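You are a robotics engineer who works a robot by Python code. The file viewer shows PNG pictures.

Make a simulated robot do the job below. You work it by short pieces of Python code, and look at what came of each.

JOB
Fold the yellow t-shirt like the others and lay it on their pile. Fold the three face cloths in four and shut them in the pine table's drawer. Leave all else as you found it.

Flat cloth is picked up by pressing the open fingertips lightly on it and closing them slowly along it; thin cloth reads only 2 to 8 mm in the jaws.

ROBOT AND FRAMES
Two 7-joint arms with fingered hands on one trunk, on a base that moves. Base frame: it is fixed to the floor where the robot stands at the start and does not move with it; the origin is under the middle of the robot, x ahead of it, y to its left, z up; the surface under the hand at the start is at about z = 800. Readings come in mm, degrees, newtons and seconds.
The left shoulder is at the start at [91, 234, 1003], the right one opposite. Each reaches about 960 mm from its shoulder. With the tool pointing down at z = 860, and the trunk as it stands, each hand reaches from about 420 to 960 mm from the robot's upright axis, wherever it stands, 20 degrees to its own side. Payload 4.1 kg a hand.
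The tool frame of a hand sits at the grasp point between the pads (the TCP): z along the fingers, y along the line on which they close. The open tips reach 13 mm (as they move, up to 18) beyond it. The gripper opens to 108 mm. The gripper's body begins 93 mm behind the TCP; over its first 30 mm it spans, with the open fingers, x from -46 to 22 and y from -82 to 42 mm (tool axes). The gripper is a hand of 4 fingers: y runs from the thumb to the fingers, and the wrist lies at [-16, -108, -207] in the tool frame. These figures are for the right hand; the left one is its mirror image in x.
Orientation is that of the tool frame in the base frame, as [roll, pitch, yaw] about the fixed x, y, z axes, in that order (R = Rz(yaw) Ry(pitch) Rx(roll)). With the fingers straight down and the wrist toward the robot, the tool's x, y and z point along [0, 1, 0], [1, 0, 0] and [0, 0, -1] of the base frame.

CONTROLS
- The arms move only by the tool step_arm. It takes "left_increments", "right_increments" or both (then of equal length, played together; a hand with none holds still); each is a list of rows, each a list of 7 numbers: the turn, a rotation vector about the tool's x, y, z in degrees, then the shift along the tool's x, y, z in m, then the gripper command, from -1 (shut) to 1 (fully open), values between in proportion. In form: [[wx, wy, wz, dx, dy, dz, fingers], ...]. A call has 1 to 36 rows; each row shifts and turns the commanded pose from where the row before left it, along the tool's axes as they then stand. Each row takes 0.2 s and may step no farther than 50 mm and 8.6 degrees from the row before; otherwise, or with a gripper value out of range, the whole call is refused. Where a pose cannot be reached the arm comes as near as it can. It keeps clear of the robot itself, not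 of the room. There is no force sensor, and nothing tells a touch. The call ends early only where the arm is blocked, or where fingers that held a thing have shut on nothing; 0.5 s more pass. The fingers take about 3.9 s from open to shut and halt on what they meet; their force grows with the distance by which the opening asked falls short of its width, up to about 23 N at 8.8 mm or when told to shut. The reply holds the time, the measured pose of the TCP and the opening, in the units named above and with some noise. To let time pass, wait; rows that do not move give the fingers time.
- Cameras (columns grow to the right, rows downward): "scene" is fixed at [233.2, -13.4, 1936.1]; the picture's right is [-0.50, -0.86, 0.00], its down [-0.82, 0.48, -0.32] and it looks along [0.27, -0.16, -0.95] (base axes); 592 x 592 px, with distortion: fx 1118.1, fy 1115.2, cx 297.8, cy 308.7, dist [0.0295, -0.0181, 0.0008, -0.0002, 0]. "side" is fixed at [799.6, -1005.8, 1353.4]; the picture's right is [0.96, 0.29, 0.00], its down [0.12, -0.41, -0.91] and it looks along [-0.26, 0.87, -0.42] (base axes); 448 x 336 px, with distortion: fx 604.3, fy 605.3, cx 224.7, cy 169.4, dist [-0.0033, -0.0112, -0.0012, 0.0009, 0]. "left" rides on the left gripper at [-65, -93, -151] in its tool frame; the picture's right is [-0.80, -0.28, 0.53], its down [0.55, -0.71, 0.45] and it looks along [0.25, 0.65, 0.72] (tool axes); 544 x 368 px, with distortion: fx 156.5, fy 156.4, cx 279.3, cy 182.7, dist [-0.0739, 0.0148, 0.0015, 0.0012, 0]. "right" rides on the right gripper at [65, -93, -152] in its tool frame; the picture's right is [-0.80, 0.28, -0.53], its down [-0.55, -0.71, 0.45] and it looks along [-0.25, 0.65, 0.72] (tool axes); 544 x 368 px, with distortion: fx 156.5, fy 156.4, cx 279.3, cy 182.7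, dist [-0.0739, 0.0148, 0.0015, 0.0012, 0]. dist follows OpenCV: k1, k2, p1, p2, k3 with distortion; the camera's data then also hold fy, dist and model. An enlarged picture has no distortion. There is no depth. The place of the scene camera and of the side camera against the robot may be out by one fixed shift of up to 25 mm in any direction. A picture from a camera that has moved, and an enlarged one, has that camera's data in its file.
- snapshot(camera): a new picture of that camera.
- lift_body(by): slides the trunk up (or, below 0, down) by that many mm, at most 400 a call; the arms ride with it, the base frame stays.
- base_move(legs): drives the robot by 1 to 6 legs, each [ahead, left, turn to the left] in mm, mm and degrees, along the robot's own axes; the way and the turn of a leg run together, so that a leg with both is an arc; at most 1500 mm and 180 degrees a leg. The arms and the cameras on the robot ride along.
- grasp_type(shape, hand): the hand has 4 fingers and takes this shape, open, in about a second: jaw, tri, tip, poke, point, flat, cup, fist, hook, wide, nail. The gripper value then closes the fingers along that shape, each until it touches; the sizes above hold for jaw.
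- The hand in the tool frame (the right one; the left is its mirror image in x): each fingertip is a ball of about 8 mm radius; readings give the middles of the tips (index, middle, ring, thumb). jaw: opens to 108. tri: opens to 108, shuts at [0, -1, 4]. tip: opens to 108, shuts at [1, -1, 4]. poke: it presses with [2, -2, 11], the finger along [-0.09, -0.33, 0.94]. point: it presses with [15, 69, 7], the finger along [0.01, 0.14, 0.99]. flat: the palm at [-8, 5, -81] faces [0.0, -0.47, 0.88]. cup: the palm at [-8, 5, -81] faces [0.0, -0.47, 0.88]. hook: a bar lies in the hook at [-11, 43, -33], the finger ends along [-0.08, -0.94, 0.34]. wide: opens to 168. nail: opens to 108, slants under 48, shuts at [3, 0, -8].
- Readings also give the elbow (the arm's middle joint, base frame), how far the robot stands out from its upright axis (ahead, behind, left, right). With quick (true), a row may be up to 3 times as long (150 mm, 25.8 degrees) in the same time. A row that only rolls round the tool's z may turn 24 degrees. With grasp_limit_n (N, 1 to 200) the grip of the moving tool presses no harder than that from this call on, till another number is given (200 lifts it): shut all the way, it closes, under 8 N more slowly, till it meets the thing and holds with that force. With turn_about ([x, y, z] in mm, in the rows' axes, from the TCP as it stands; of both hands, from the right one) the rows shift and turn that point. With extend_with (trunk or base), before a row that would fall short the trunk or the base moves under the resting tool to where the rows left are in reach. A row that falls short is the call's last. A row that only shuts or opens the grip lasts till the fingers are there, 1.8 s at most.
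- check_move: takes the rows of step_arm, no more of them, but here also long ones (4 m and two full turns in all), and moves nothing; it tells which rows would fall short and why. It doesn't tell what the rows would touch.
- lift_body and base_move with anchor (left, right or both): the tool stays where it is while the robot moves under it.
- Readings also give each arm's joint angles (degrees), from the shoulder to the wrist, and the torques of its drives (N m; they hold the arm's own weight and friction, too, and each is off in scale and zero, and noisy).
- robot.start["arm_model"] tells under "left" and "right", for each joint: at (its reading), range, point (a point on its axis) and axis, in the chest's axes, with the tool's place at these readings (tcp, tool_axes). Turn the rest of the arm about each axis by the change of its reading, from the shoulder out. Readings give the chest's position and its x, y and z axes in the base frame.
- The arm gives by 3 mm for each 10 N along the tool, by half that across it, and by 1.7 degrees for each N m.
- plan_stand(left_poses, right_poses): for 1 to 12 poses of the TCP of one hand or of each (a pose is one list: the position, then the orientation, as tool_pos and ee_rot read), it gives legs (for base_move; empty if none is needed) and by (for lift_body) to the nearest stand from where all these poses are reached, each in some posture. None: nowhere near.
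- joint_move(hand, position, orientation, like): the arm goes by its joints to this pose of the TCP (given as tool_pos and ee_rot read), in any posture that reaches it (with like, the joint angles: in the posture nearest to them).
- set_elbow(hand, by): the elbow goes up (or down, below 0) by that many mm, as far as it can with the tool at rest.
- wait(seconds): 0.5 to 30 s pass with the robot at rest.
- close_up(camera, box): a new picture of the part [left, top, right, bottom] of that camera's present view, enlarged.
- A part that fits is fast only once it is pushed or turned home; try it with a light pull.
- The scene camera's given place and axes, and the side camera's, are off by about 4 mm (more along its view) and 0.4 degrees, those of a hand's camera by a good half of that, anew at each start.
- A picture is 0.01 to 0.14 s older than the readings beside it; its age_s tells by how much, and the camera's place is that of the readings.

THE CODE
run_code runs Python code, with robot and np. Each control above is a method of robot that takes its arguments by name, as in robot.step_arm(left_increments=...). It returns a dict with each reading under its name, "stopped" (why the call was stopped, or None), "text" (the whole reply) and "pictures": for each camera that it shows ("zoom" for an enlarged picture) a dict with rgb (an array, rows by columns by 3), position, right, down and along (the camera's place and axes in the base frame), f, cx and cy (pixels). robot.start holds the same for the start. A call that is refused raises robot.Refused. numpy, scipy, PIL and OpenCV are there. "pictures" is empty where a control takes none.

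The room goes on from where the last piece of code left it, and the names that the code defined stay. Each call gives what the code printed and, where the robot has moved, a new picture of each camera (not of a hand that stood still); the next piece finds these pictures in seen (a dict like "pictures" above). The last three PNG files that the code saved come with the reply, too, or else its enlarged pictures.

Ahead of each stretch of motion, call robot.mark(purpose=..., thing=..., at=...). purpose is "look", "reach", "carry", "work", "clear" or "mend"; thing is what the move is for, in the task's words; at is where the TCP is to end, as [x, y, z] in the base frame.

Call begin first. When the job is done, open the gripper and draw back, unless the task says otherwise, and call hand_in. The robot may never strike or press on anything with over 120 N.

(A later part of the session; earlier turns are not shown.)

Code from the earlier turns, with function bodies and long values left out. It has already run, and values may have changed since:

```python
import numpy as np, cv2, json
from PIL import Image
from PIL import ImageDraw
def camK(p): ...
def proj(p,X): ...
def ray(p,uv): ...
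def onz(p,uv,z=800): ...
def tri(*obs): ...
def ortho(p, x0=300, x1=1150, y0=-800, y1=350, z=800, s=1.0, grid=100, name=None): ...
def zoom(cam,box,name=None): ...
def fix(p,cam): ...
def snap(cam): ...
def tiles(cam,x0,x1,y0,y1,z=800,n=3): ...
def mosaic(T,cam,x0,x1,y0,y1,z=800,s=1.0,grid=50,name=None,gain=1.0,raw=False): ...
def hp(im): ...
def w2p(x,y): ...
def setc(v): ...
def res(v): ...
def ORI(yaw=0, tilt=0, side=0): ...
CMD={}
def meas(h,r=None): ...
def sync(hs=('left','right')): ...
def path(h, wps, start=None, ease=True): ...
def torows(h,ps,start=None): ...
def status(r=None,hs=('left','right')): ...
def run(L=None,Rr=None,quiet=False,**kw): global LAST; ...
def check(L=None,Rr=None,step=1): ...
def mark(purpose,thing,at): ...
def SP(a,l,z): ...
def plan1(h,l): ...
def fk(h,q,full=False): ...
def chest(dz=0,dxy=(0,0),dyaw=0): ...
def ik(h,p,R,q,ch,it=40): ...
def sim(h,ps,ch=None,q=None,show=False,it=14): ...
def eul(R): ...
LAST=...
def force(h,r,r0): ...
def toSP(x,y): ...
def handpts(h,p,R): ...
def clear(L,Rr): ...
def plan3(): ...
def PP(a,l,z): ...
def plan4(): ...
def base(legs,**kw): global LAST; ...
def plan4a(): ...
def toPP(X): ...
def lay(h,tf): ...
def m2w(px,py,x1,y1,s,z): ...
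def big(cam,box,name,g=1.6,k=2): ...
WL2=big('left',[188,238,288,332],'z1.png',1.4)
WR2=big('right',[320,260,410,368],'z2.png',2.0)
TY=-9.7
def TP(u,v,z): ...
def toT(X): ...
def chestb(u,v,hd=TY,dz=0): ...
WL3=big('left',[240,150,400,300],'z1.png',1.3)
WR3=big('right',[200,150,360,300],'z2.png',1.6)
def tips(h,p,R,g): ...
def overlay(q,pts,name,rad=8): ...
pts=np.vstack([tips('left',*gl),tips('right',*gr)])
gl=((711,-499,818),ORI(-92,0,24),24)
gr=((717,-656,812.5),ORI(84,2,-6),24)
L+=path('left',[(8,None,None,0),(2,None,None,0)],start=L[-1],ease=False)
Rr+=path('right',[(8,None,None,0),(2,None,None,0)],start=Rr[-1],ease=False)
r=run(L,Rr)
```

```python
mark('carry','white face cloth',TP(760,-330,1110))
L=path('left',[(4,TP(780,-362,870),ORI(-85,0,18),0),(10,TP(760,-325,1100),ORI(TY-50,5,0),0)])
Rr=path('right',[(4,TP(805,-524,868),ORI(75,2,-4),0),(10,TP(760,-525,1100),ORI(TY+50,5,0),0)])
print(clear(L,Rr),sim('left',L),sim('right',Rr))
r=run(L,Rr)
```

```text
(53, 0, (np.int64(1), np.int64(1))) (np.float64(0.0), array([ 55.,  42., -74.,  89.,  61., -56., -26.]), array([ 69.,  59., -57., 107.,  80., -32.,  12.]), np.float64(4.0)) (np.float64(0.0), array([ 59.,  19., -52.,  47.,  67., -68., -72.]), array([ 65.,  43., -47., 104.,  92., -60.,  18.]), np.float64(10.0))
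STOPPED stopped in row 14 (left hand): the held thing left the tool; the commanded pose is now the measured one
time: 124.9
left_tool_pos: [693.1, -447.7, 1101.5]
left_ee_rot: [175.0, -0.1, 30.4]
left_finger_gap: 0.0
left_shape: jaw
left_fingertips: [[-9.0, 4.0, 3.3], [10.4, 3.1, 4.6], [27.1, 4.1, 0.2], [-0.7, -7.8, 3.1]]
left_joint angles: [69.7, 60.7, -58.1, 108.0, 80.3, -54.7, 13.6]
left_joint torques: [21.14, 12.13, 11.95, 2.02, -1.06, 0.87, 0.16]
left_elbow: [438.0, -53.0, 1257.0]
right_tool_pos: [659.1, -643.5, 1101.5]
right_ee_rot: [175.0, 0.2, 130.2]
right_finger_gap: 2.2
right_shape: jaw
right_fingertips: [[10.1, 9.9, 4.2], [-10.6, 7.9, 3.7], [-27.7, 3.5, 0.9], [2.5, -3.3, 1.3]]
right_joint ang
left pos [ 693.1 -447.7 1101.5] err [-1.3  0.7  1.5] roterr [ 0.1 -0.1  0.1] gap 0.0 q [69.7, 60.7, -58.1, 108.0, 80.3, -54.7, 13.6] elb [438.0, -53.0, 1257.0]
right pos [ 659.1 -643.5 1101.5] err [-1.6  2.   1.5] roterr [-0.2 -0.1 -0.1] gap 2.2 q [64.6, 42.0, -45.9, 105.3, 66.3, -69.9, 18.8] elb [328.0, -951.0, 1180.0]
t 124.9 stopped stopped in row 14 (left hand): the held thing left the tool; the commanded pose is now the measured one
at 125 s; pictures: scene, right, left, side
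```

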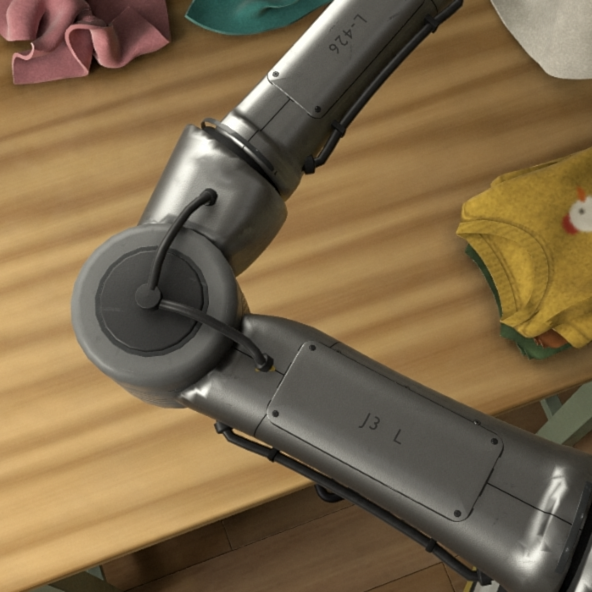

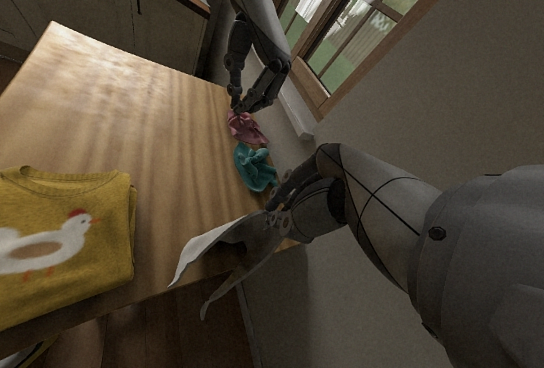

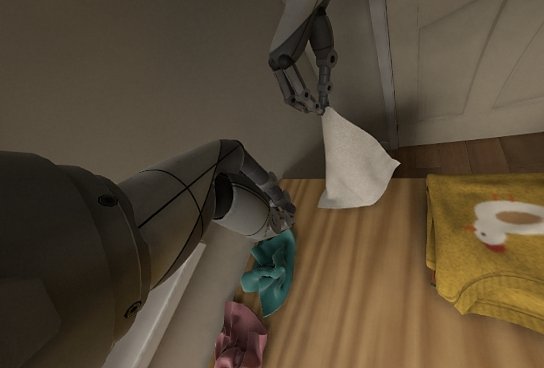

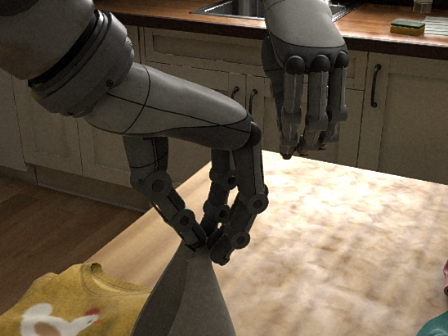

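```python
sync()
a=big('left',[290,80,440,230],'z1.png',1.5,2);b=big('right',[140,180,320,340],'z2.png',1.8,2)
print(robot.snapshot(camera='scene').keys())
```

```text
dict_keys(['stopped', 'text', 'taken', 'pictures'])
at 129 s; pictures: z1.png, z2.png
```

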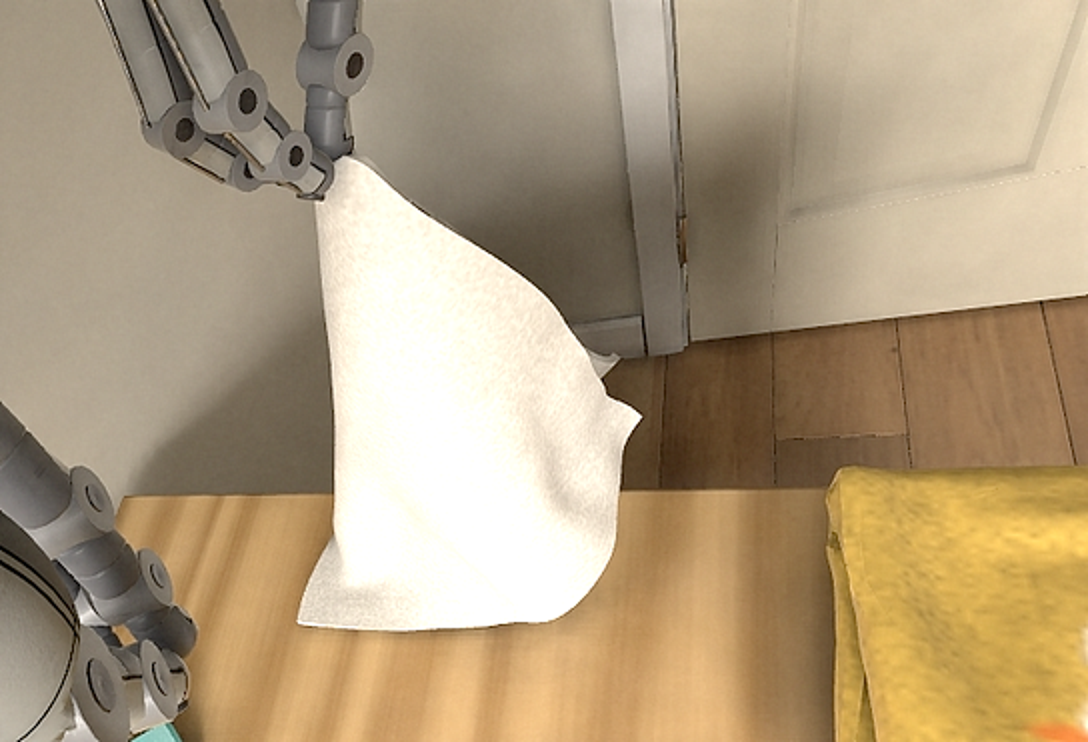

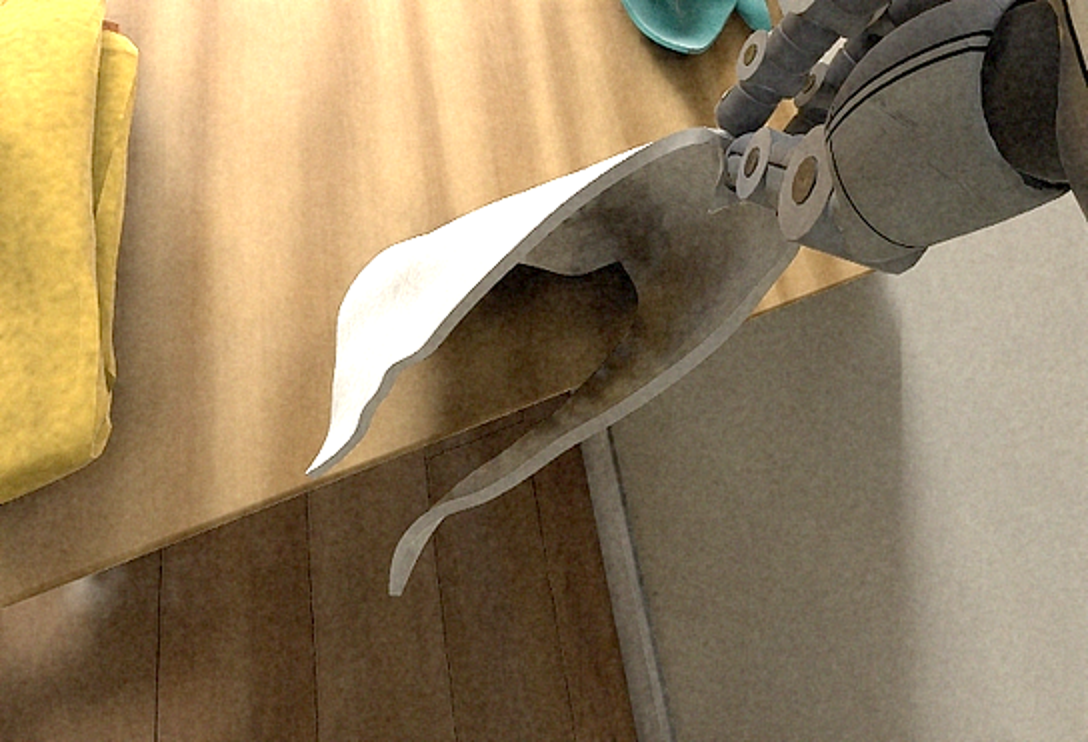

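```python
Ac=meas('right')[0]
for n,o in [('C',((a,(641,416)),(b,(308,470)))),('B',((a,(618,357)),(b,(395,595))))]:
    X,e=tri(*o);print(n,X,e,toT(X),np.linalg.norm(X-Ac))
D=onz(a,[(299,623)],803)[0];print(D,toT(D),np.linalg.norm(D-Ac),toT(Ac))
```

```text
C [ 568.5 -662.2  877. ] [3.9, 3.9] [ 671.9 -556.9  877. ] 242.81330276572575
B [ 579.6 -720.4  860.9] [2.8, 2.8] [ 692.7 -612.4  860.9] 264.806004463645
[ 783.2 -592.1  803. ] [ 871.8 -451.7  803. ] 327.33013915617363 [ 758.1 -523.2 1101.5]
at 129 s; pictures: none, as the robot has not moved
```

```python
mark('mend','white face cloth',TP(770,0,1170))
L=path('left',[(8,TP(680,-130,1080),ORI(TY-45,5),24)])
Rr=path('right',[(8,TP(770,-370,1172),ORI(TY+45,10),0)])
print(clear(L,Rr),sim('left',L),sim('right',Rr))
r=run(L,Rr)
base([[0,345,0]]);status();print(toT([*LAST['robot x, y, heading'][:2],0]),toT(CMD['right'][0]))
```

```text
(121, 0, (np.int64(1), np.int64(1))) (np.float64(0.0), array([ 54.,  61., -58., 108.,  81., -55.,  -3.]), array([ 69.,  87., -52., 116.,  96., -45.,  13.]), np.float64(5.0)) (np.float64(0.0), array([ 65.,  26., -51.,  95.,  56., -71.,  19.]), array([ 77.,  41., -46., 104.,  66., -70.,  34.]), np.float64(3.0))
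left pos [ 647.3 -242.8 1079.8] err [-1.1 -0.1 -0.2] roterr [-0.  -0.3 -0.2] gap 20.5 q [54.0, 87.8, -51.7, 117.3, 95.9, -44.5, -2.9] elb [305.0, 73.0, 1297.0]
right pos [ 696.4 -495.2 1172.1] err [-0.3 -0.8  0.1] roterr [-0.1 -0.1  0.3] gap 1.4 q [76.6, 25.8, -49.2, 95.4, 55.8, -72.0, 32.7] elb [395.0, -839.0, 1215.0]
t 131.7 stopped None
base [ -15.9 -478.4  -10. ] -> [44.0, -136.6, -9.8] None
left pos [ 708.    98.5 1080.1] err [0. 0. 0.] roterr [0. 0. 0.] gap 20.5 q [54.0, 87.7, -51.7, 117.2, 95.9, -44.6, -2.9] elb [366.0, 414.0, 1297.0]
right pos [ 756.8 -153.8 1172.1] err [0. 0. 0.] roterr [0. 0. 0.] gap 1.4 q [76.6, 25.8, -49.2, 95.4, 55.8, -72.1, 32.7] elb [455.0, -497.0, 1215.0]
t 135.0 stopped None
[  66.4 -127.2    0. ] [ 771.9  -24.1 1172.1]
at 135 s; pictures: scene, right, left, side
```

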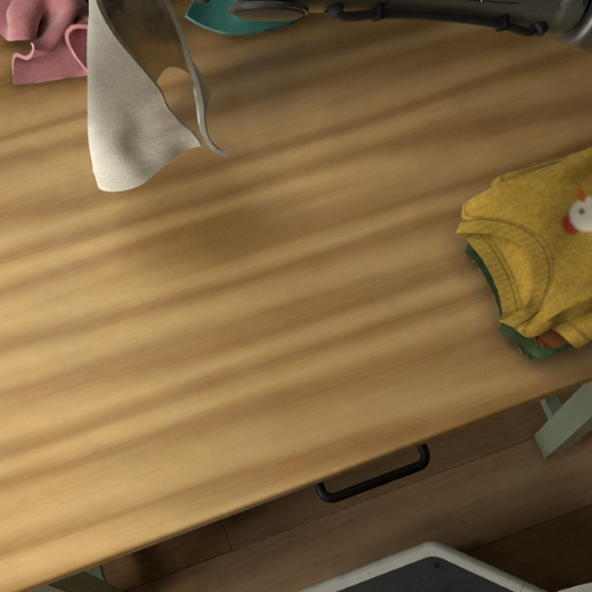

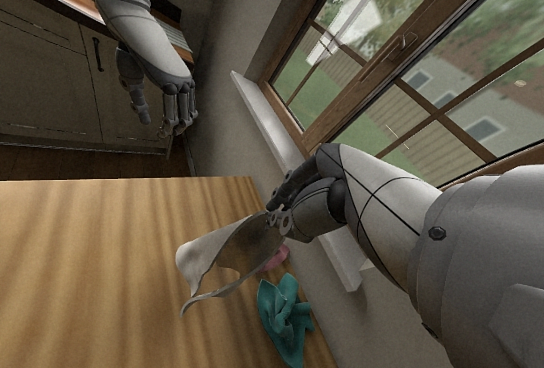

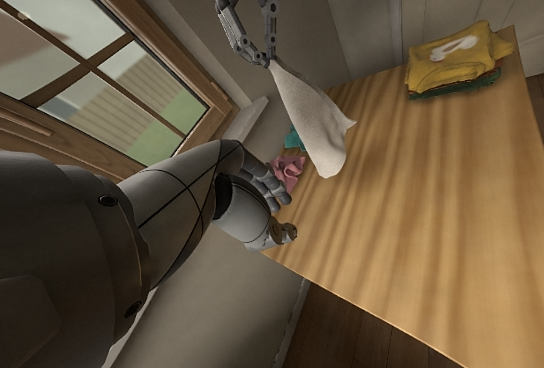

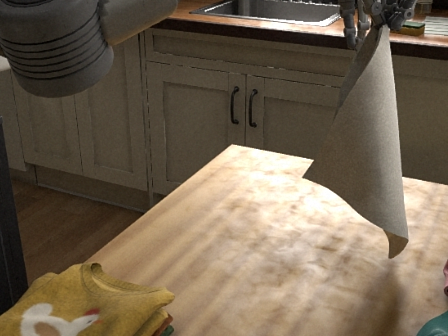

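```python
a=big('left',[260,50,390,190],'z1.png',1.2,2);b=big('right',[150,200,310,330],'z2.png',1.3,2);c=big('scene',[60,0,280,220],'z3.png',1.1,1)
sd=fix(snap('side'),'side')
```

```text
at 139 s; pictures: z1.png, z2.png, z3.png
```

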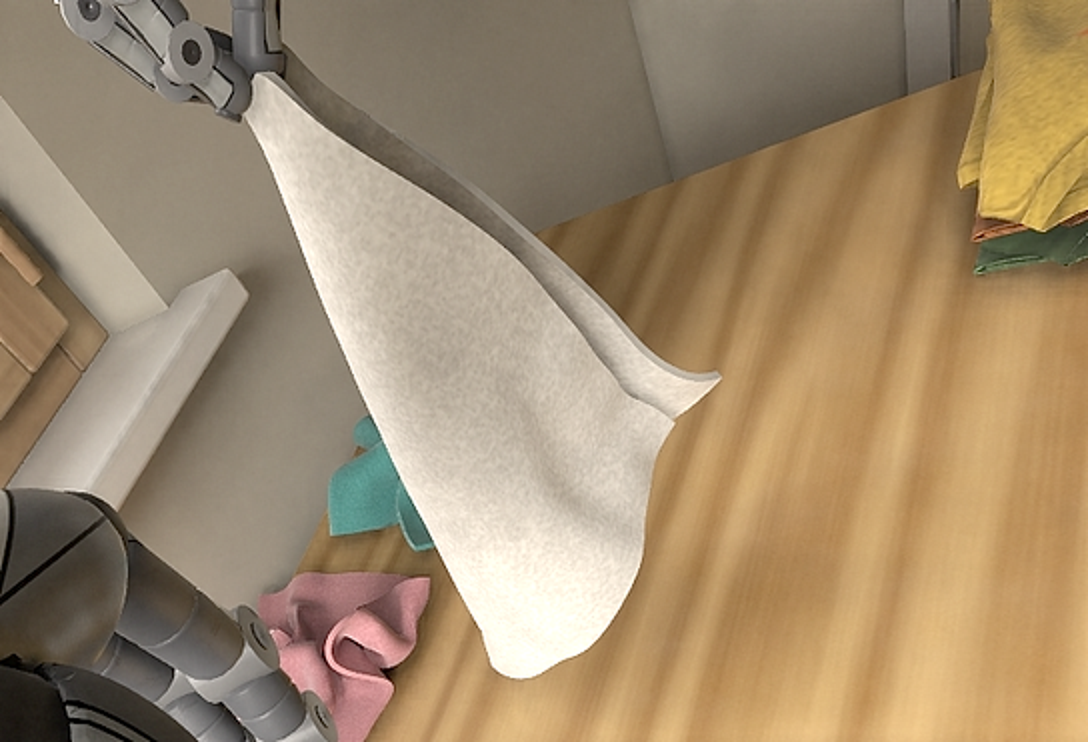

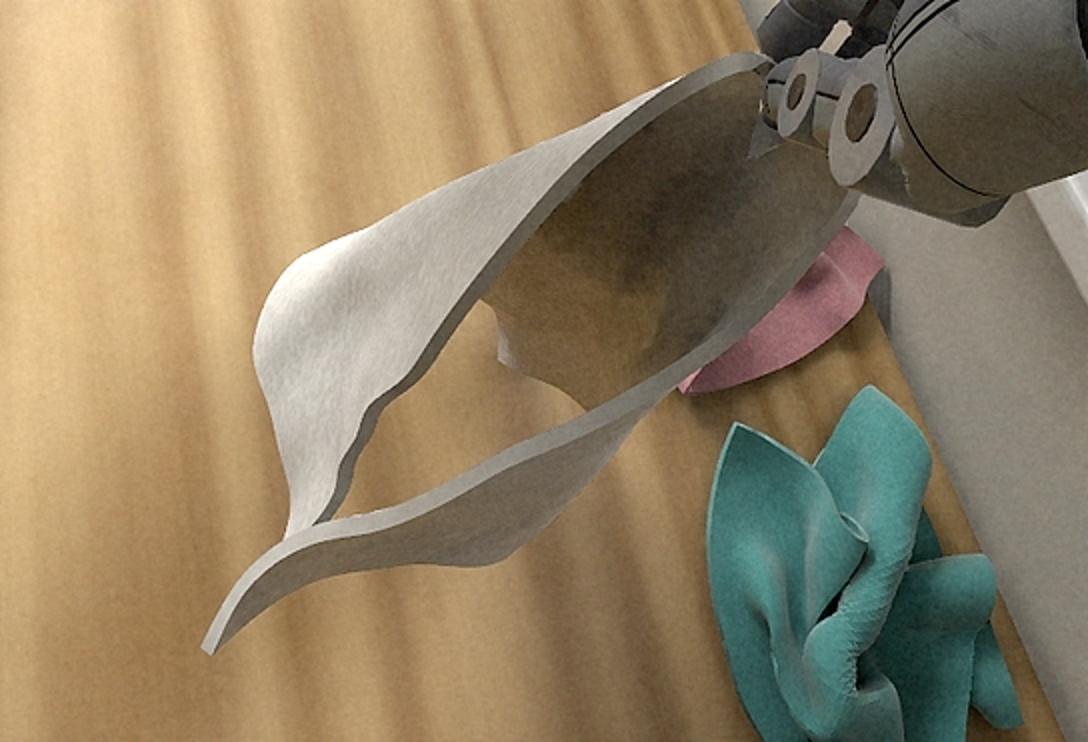

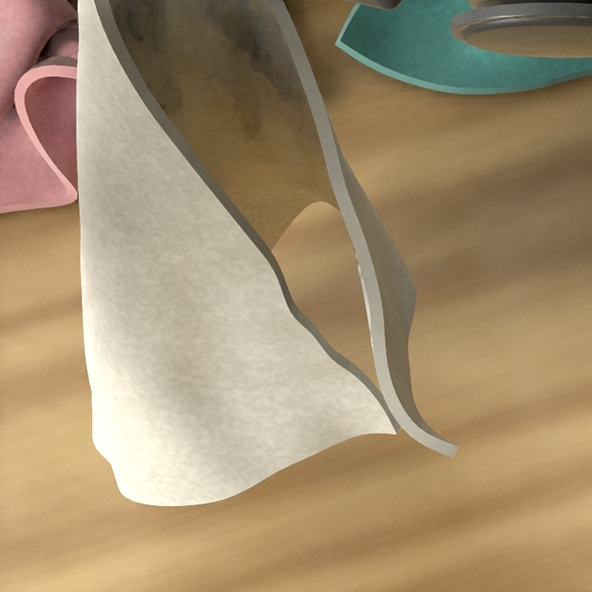

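```python
for n,o in [('C',((a,(674,421)),(c,(396,432)))),('B',((a,(720,377)),(c,(456,452)),(b,(207,651)))),('e1',((a,(620,385)),(c,(293,308)),(b,(376,405)))),('bulge',((a,(640,560)),(c,(215,500)),(b,(256,340)))),('Bw',((a,(660,358)),(c,(378,360)),(b,(330,528))))]:
    X,e=tri(*o);print(n,X,e)
def epi(p,uv,q,name,zs=range(800,1200,20),extra=()):
    im=Image.fromarray(q['rgb']).copy();d=ImageDraw.Draw(im)
    for k,u in enumerate(uv):
        for z in zs:
            X=onz(p,[u],z)[0];x,y=proj(q,X)[0];col=['red','blue','green','magenta','black'][k%5]
            d.ellipse([x-2,y-2,x+2,y+2],fill=col);d.text((x+3,y),str(z),fill=col)
    im.save(name)
epi(c,[(396,432),(340,358),(293,308),(300,455),(378,360)],a,'z1.png',range(880,1060,20))
epi(c,[(396,432),(340,358),(293,308),(300,455),(378,360)],b,'z2.png',range(880,1060,20))
```

```text
C [ 670.6 -182.3  945.7] [0.3, 0.3]
B [ 650.1 -192.   955.2] [0.7, 3.6, 4.2]
e1 [ 694.5 -160.7  998.2] [14.2, 10.1, 6.0]
bulge [ 689.2 -114.6  926.8] [2.2, 1.3, 3.2]
Bw [ 675.9 -181.3  985.8] [7.9, 3.2, 5.7]
at 139 s; pictures: z1.png, z2.png
```

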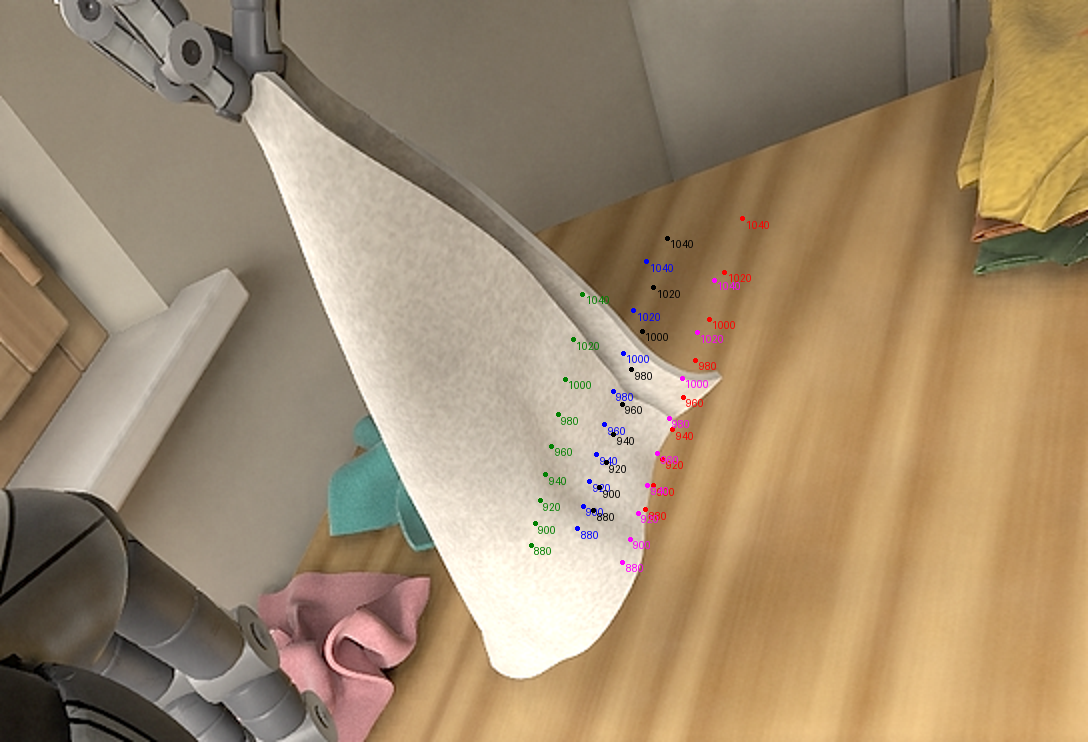

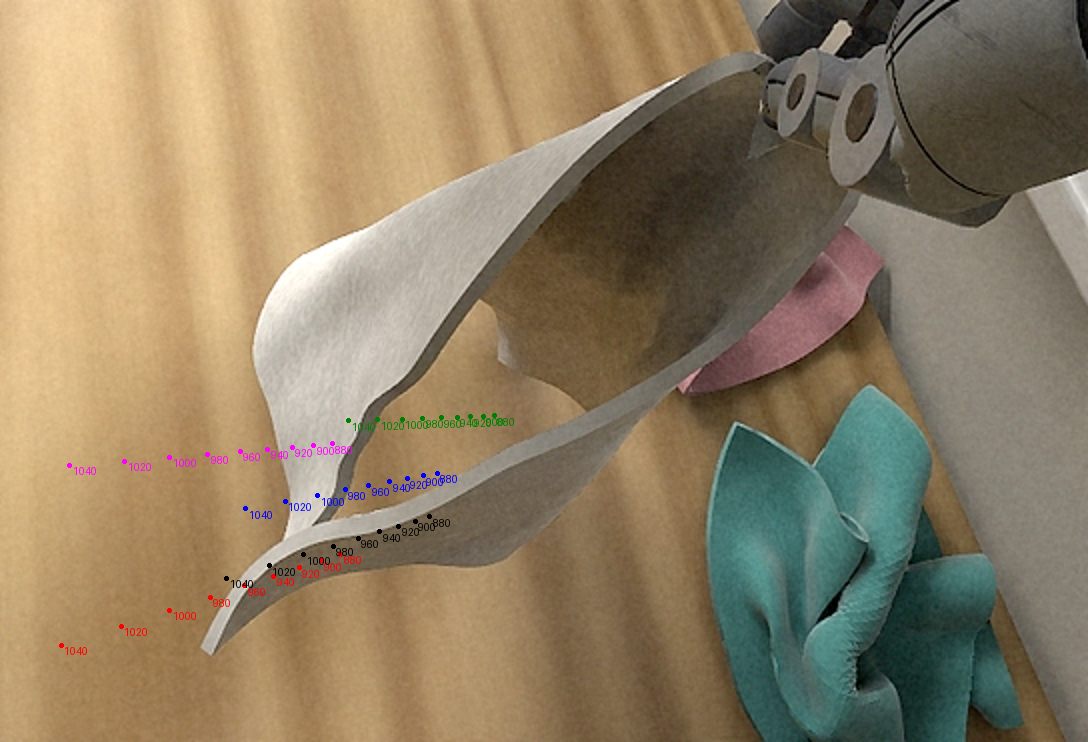

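```python
mark('mend','white face cloth',TP(520,-240,825))
Rr=path('right',[(3,TP(755,-40,1143),None,0),(8,TP(640,-140,1030),ORI(TY+42,15),0)])
print(sim('right',Rr))
r=run(None,Rr)
a=big('left',[280,40,440,200],'z1.png',1.2,1);c=big('side',[230,80,448,300],'z3.png',1.0,2)
```

```text
(np.float64(0.0), array([ 47.,  26., -53.,  96.,  32., -71.,  33.]), array([ 76.,  42., -50., 130.,  56., -68.,  45.]), np.float64(5.0))
right pos [ 606.9 -245.  1029.7] err [-0.4  0.8 -0.3] roterr [ 0. -0.  0.] gap 1.4 q [46.0, 40.3, -51.6, 130.5, 31.4, -70.2, 43.9] elb [324.0, -618.0, 1071.0]
t 141.8 stopped None
at 142 s; pictures: scene, right, side, z1.png, z3.png
```

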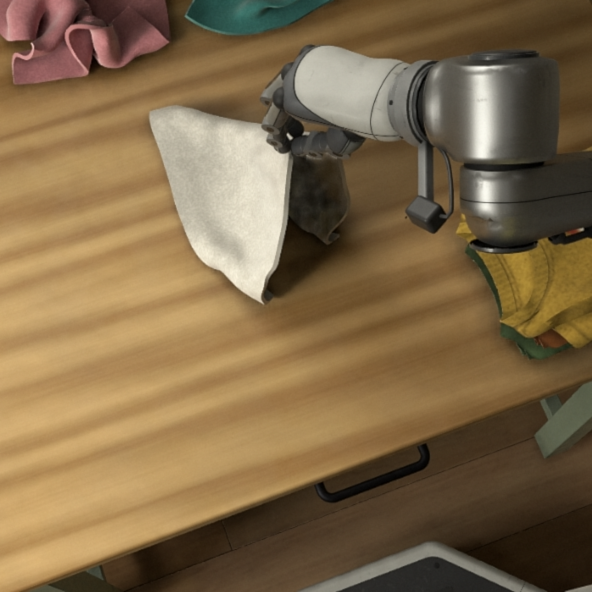

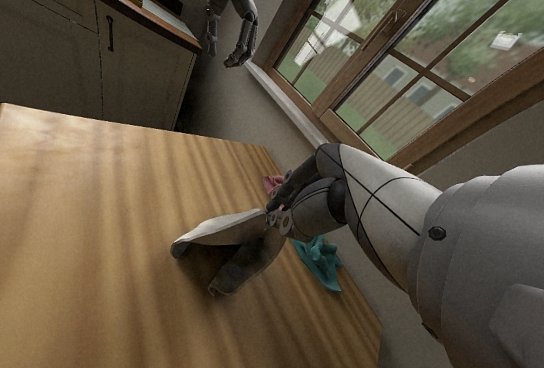

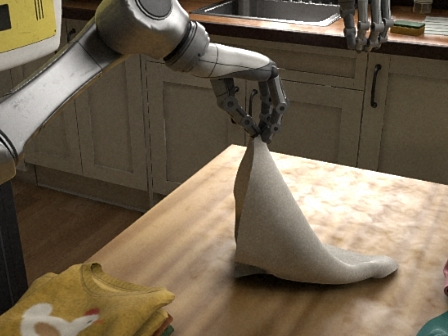

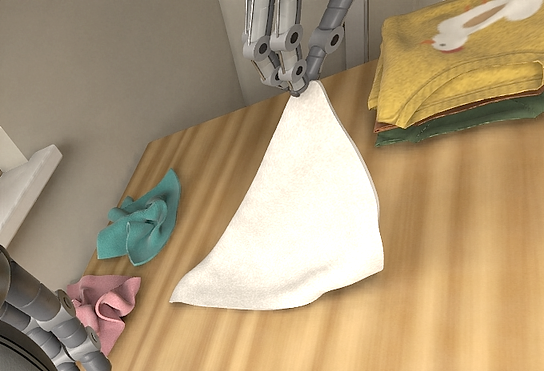

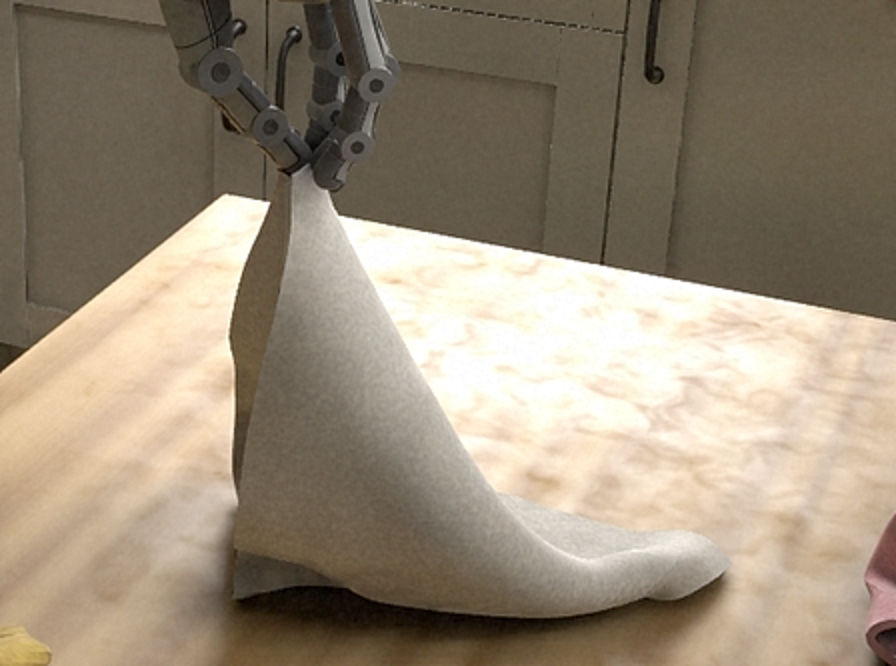

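```python
b=big('right',[150,195,290,320],'z2.png',1.6,2);c=big('scene',[130,80,380,330],'z3.png',1.1,2);a=big('left',[340,110,420,190],'z1.png',0.85,2)
```

```text
at 142 s; pictures: z2.png, z3.png, z1.png
```

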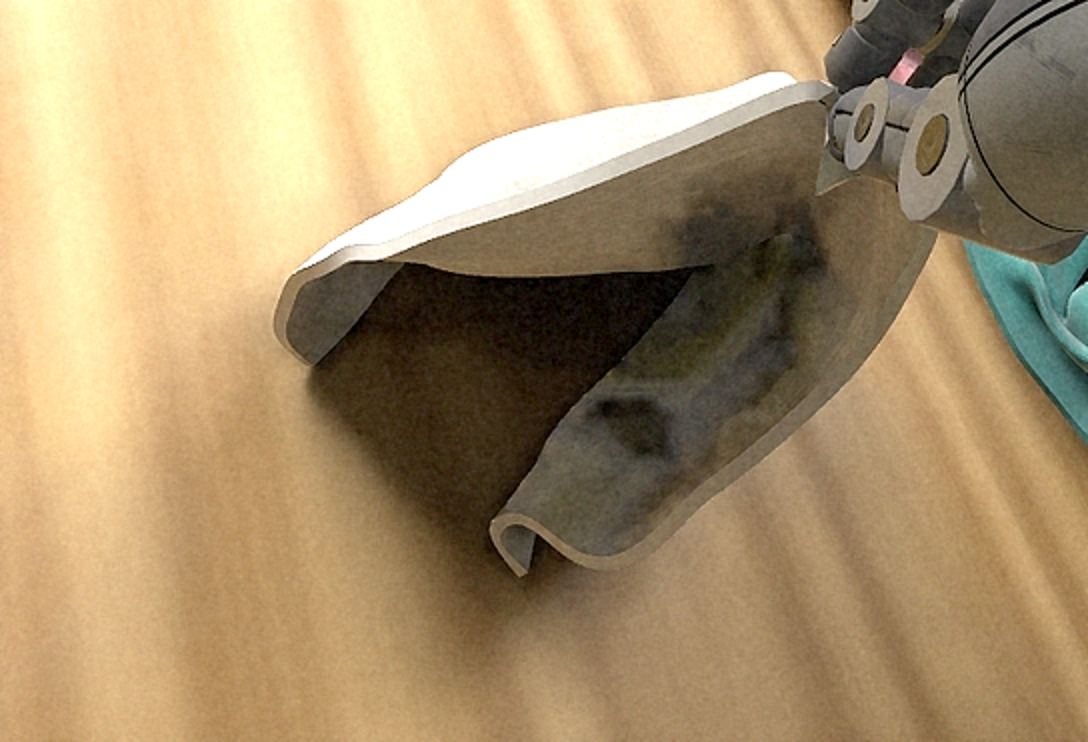

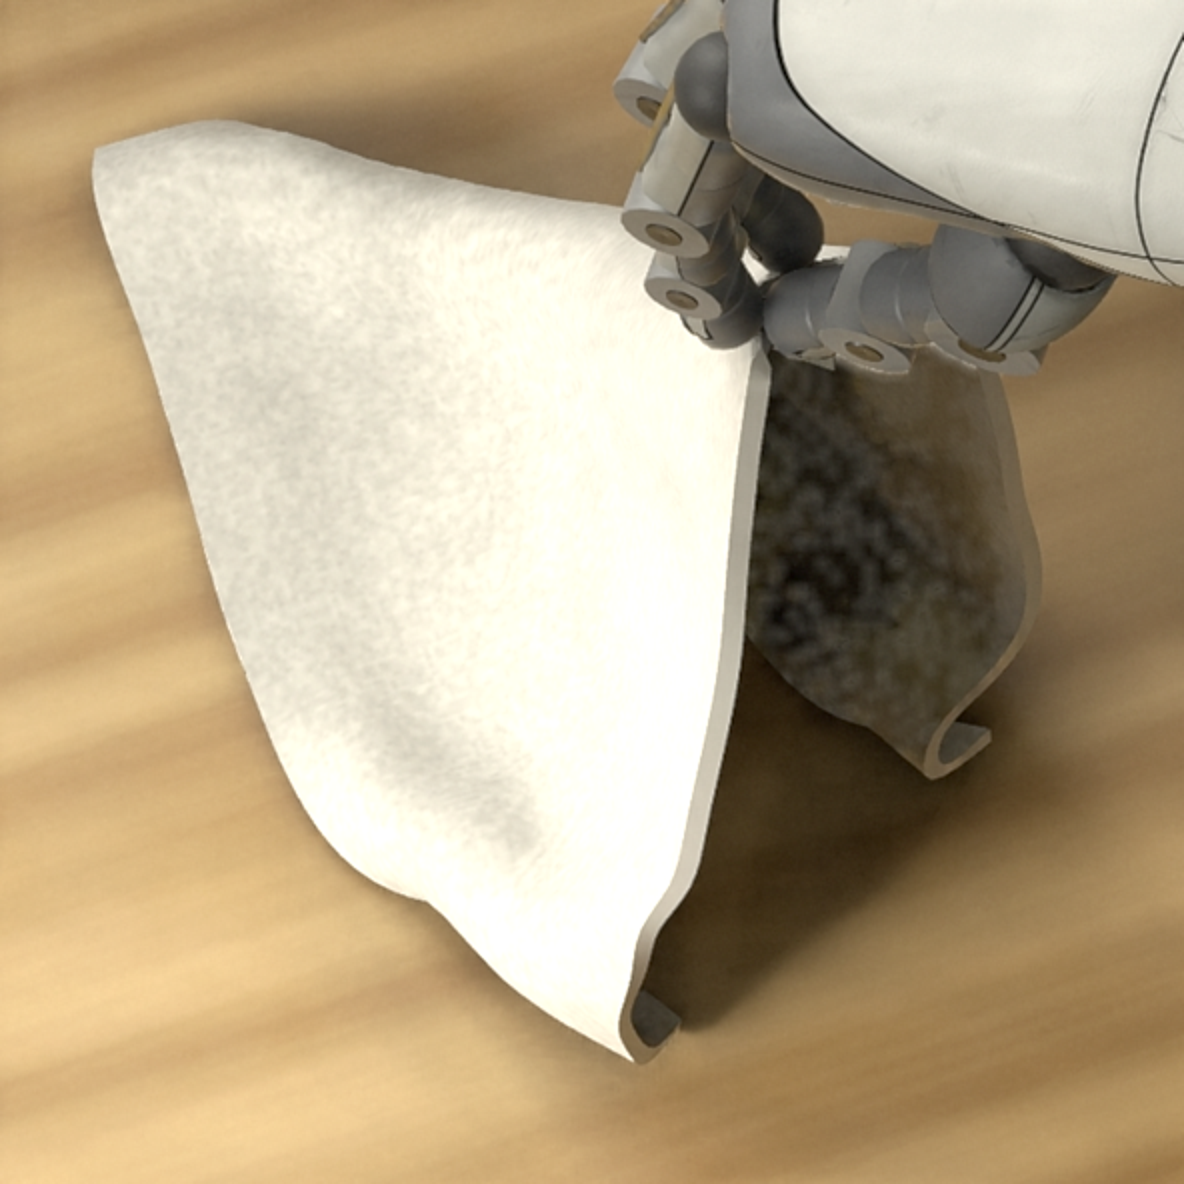

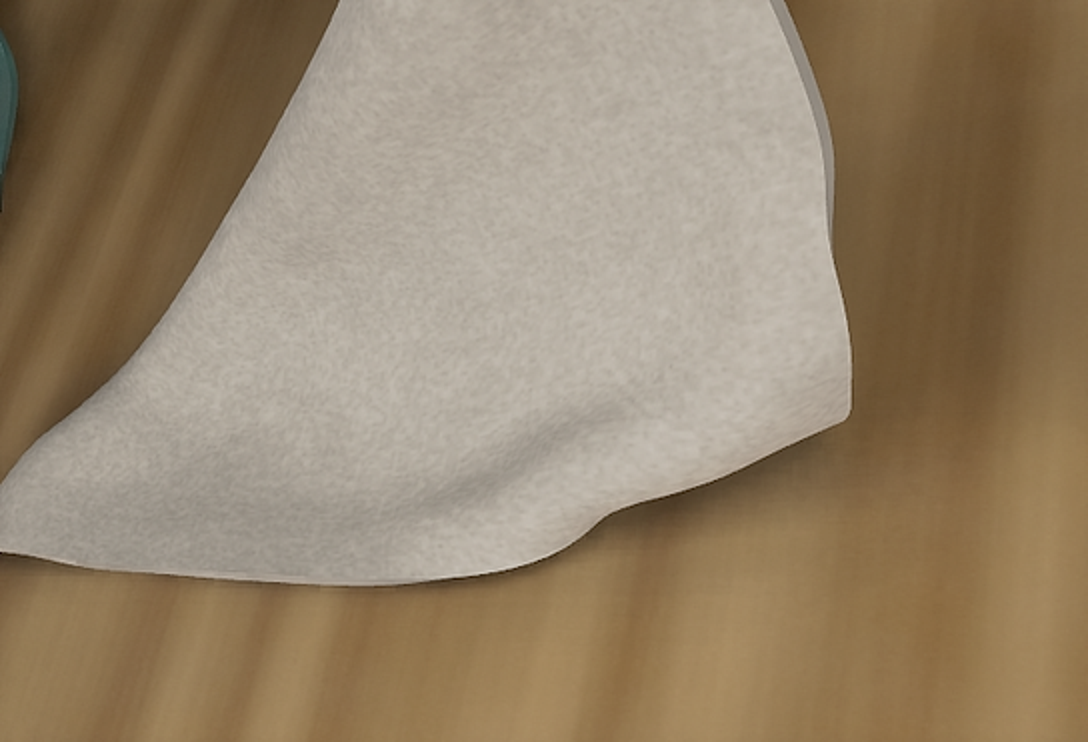

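```python
for n,o in [('tip',((b,(312,362)),(c,(680,1025)))),('bend',((b,(280,310)),(c,(628,1055)),(a,(850,412)))),('up',((b,(350,250)),(c,(648,925)))),('up2',((b,(385,252)),(c,(685,885)),(a,(831,245)))),('low',((a,(610,515)),(c,(430,902)))),('Btip',((b,(522,575)),(c,(990,735)))),('Bbend',((b,(494,522)),(c,(930,775))))]:
    X,e=tri(*o);print(n,X,e,toT(X))
print(onz(c,[(95,150)],803),toT(onz(c,[(95,150)],803)[0]))
```

```text
tip [ 561.9 -189.6  806. ] [0.5, 0.5] [585.8 -92.2 806. ]
bend [ 555.4 -172.7  821. ] [1.5, 1.6, 2.9] [576.6 -76.7 821. ]
up [ 559.1 -182.7  885. ] [0.3, 0.3] [581.9 -85.9 885. ]
up2 [ 563.1 -188.2  878.5] [5.3, 7.0, 8.8] [586.8 -90.6 878.5]
low [ 610.8 -153.8  811.6] [2.4, 2.4] [628.  -48.7 811.6]
Btip [ 585.4 -284.8  808.1] [0.1, 0.1] [ 625.  -182.1  808.1]
Bbend [ 581.3 -265.9  818.2] [0.6, 0.6] [ 617.8 -164.2  818.2]
[[ 822.4 -179.8  803. ]] [840.9 -38.7 803. ]
at 142 s; pictures: none, as the robot has not moved
```

```python
mark('mend','white face cloth',(571,-169,829))
gO=ORI(-70,0,50)
L=path('left',[(9,(540,-70,930),ORI(-66,2,30),26),(6,(520,-186,848),gO,26)])
print(clear(L,[tuple(CMD['right'])]),sim('left',L))
r=run(L,None)
a=big('left',[240,130,380,280],'z1.png',1.0,2)
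overlay(a,tips('left',(571,-169,829),gO,26),'z1.png')
b=big('right',[120,170,290,330],'z2.png',1.6,2);overlay(b,tips('left',(571,-169,829),gO,26),'z2.png')
```

```text
(104, 10, (np.int64(2), np.int64(0))) (np.float64(42.6), array([ 34.,  30., -88., 118., -26., -84.,  -2.]), array([ 54.,  88., -52., 142.,  94., -40.,  33.]), np.float64(15.0))
left pos [ 520.4 -185.7  846.9] err [ 0.4  0.3 -1.1] roterr [ 0.  -0.1  0. ] gap 23.5 q [57.8, 30.5, -112.6, 123.0, -17.2, -92.4, 51.7] elb [503.0, 148.0, 1079.0]
t 146.7 stopped None
at 147 s; pictures: scene, left, side, z1.png, z2.png
```

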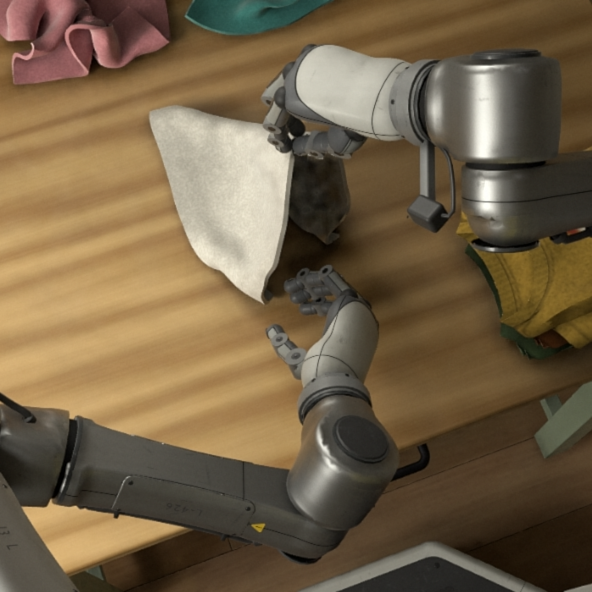

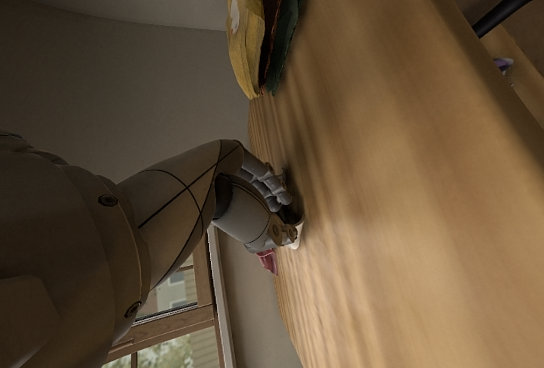

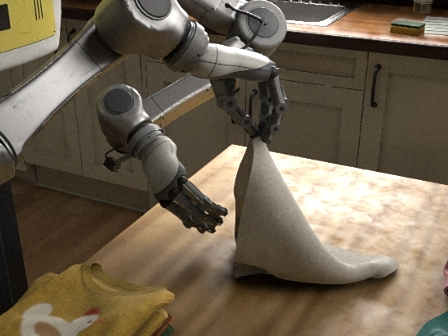

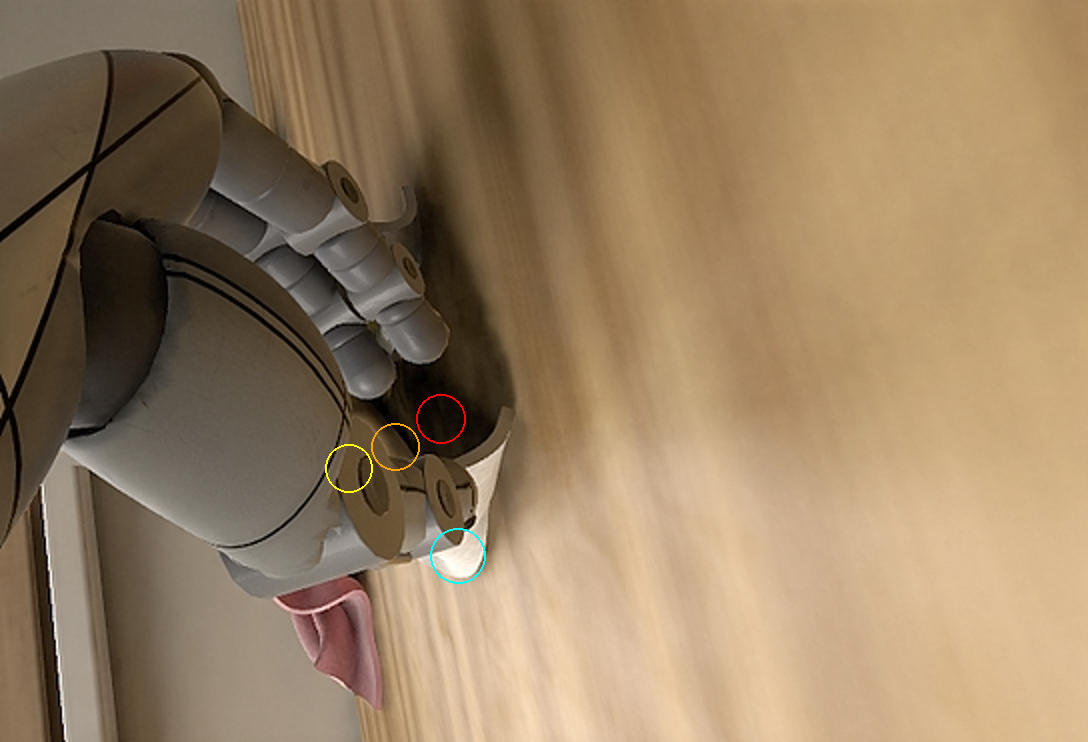

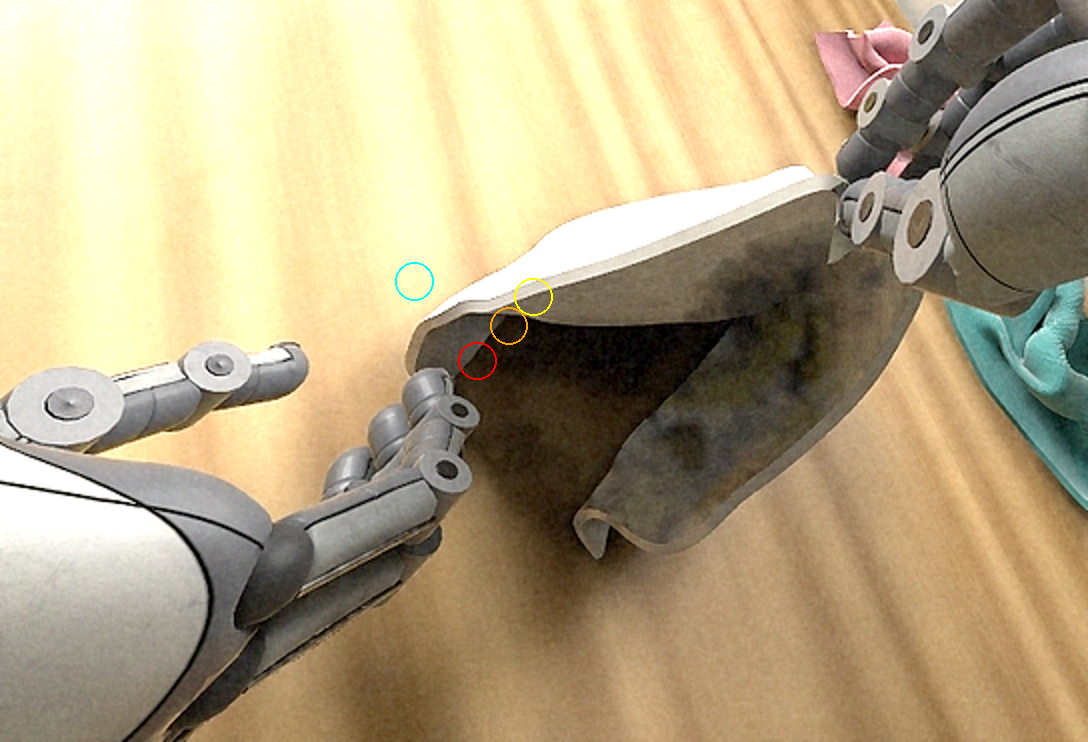

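```python
L=path('left',[(5,(573,-172,827),gO,26)])
L+=path('left',[(6,None,None,0),(2,None,None,0)],start=L[-1],ease=False)
r=run(L,None);print(r['left_fingertips'])
a=big('left',[240,130,380,280],'z1.png',1.0,1);b=big('right',[120,170,290,330],'z2.png',1.4,2)
```

```text
left pos [ 573.6 -171.1  826.9] err [ 0.6  0.9 -0.1] roterr [ 0.  -0.1 -0. ] gap 6.2 q [59.1, 35.0, -112.1, 116.8, -17.3, -81.8, 53.9] elb [508.0, 172.0, 1097.0]
t 150.6 stopped None
[[-8.7, 9.7, 4.7], [9.7, 9.1, 3.3], [27.2, 7.2, 0.2], [-1.8, -3.7, 0.9]]
at 151 s; pictures: scene, left, side, z1.png, z2.png
```

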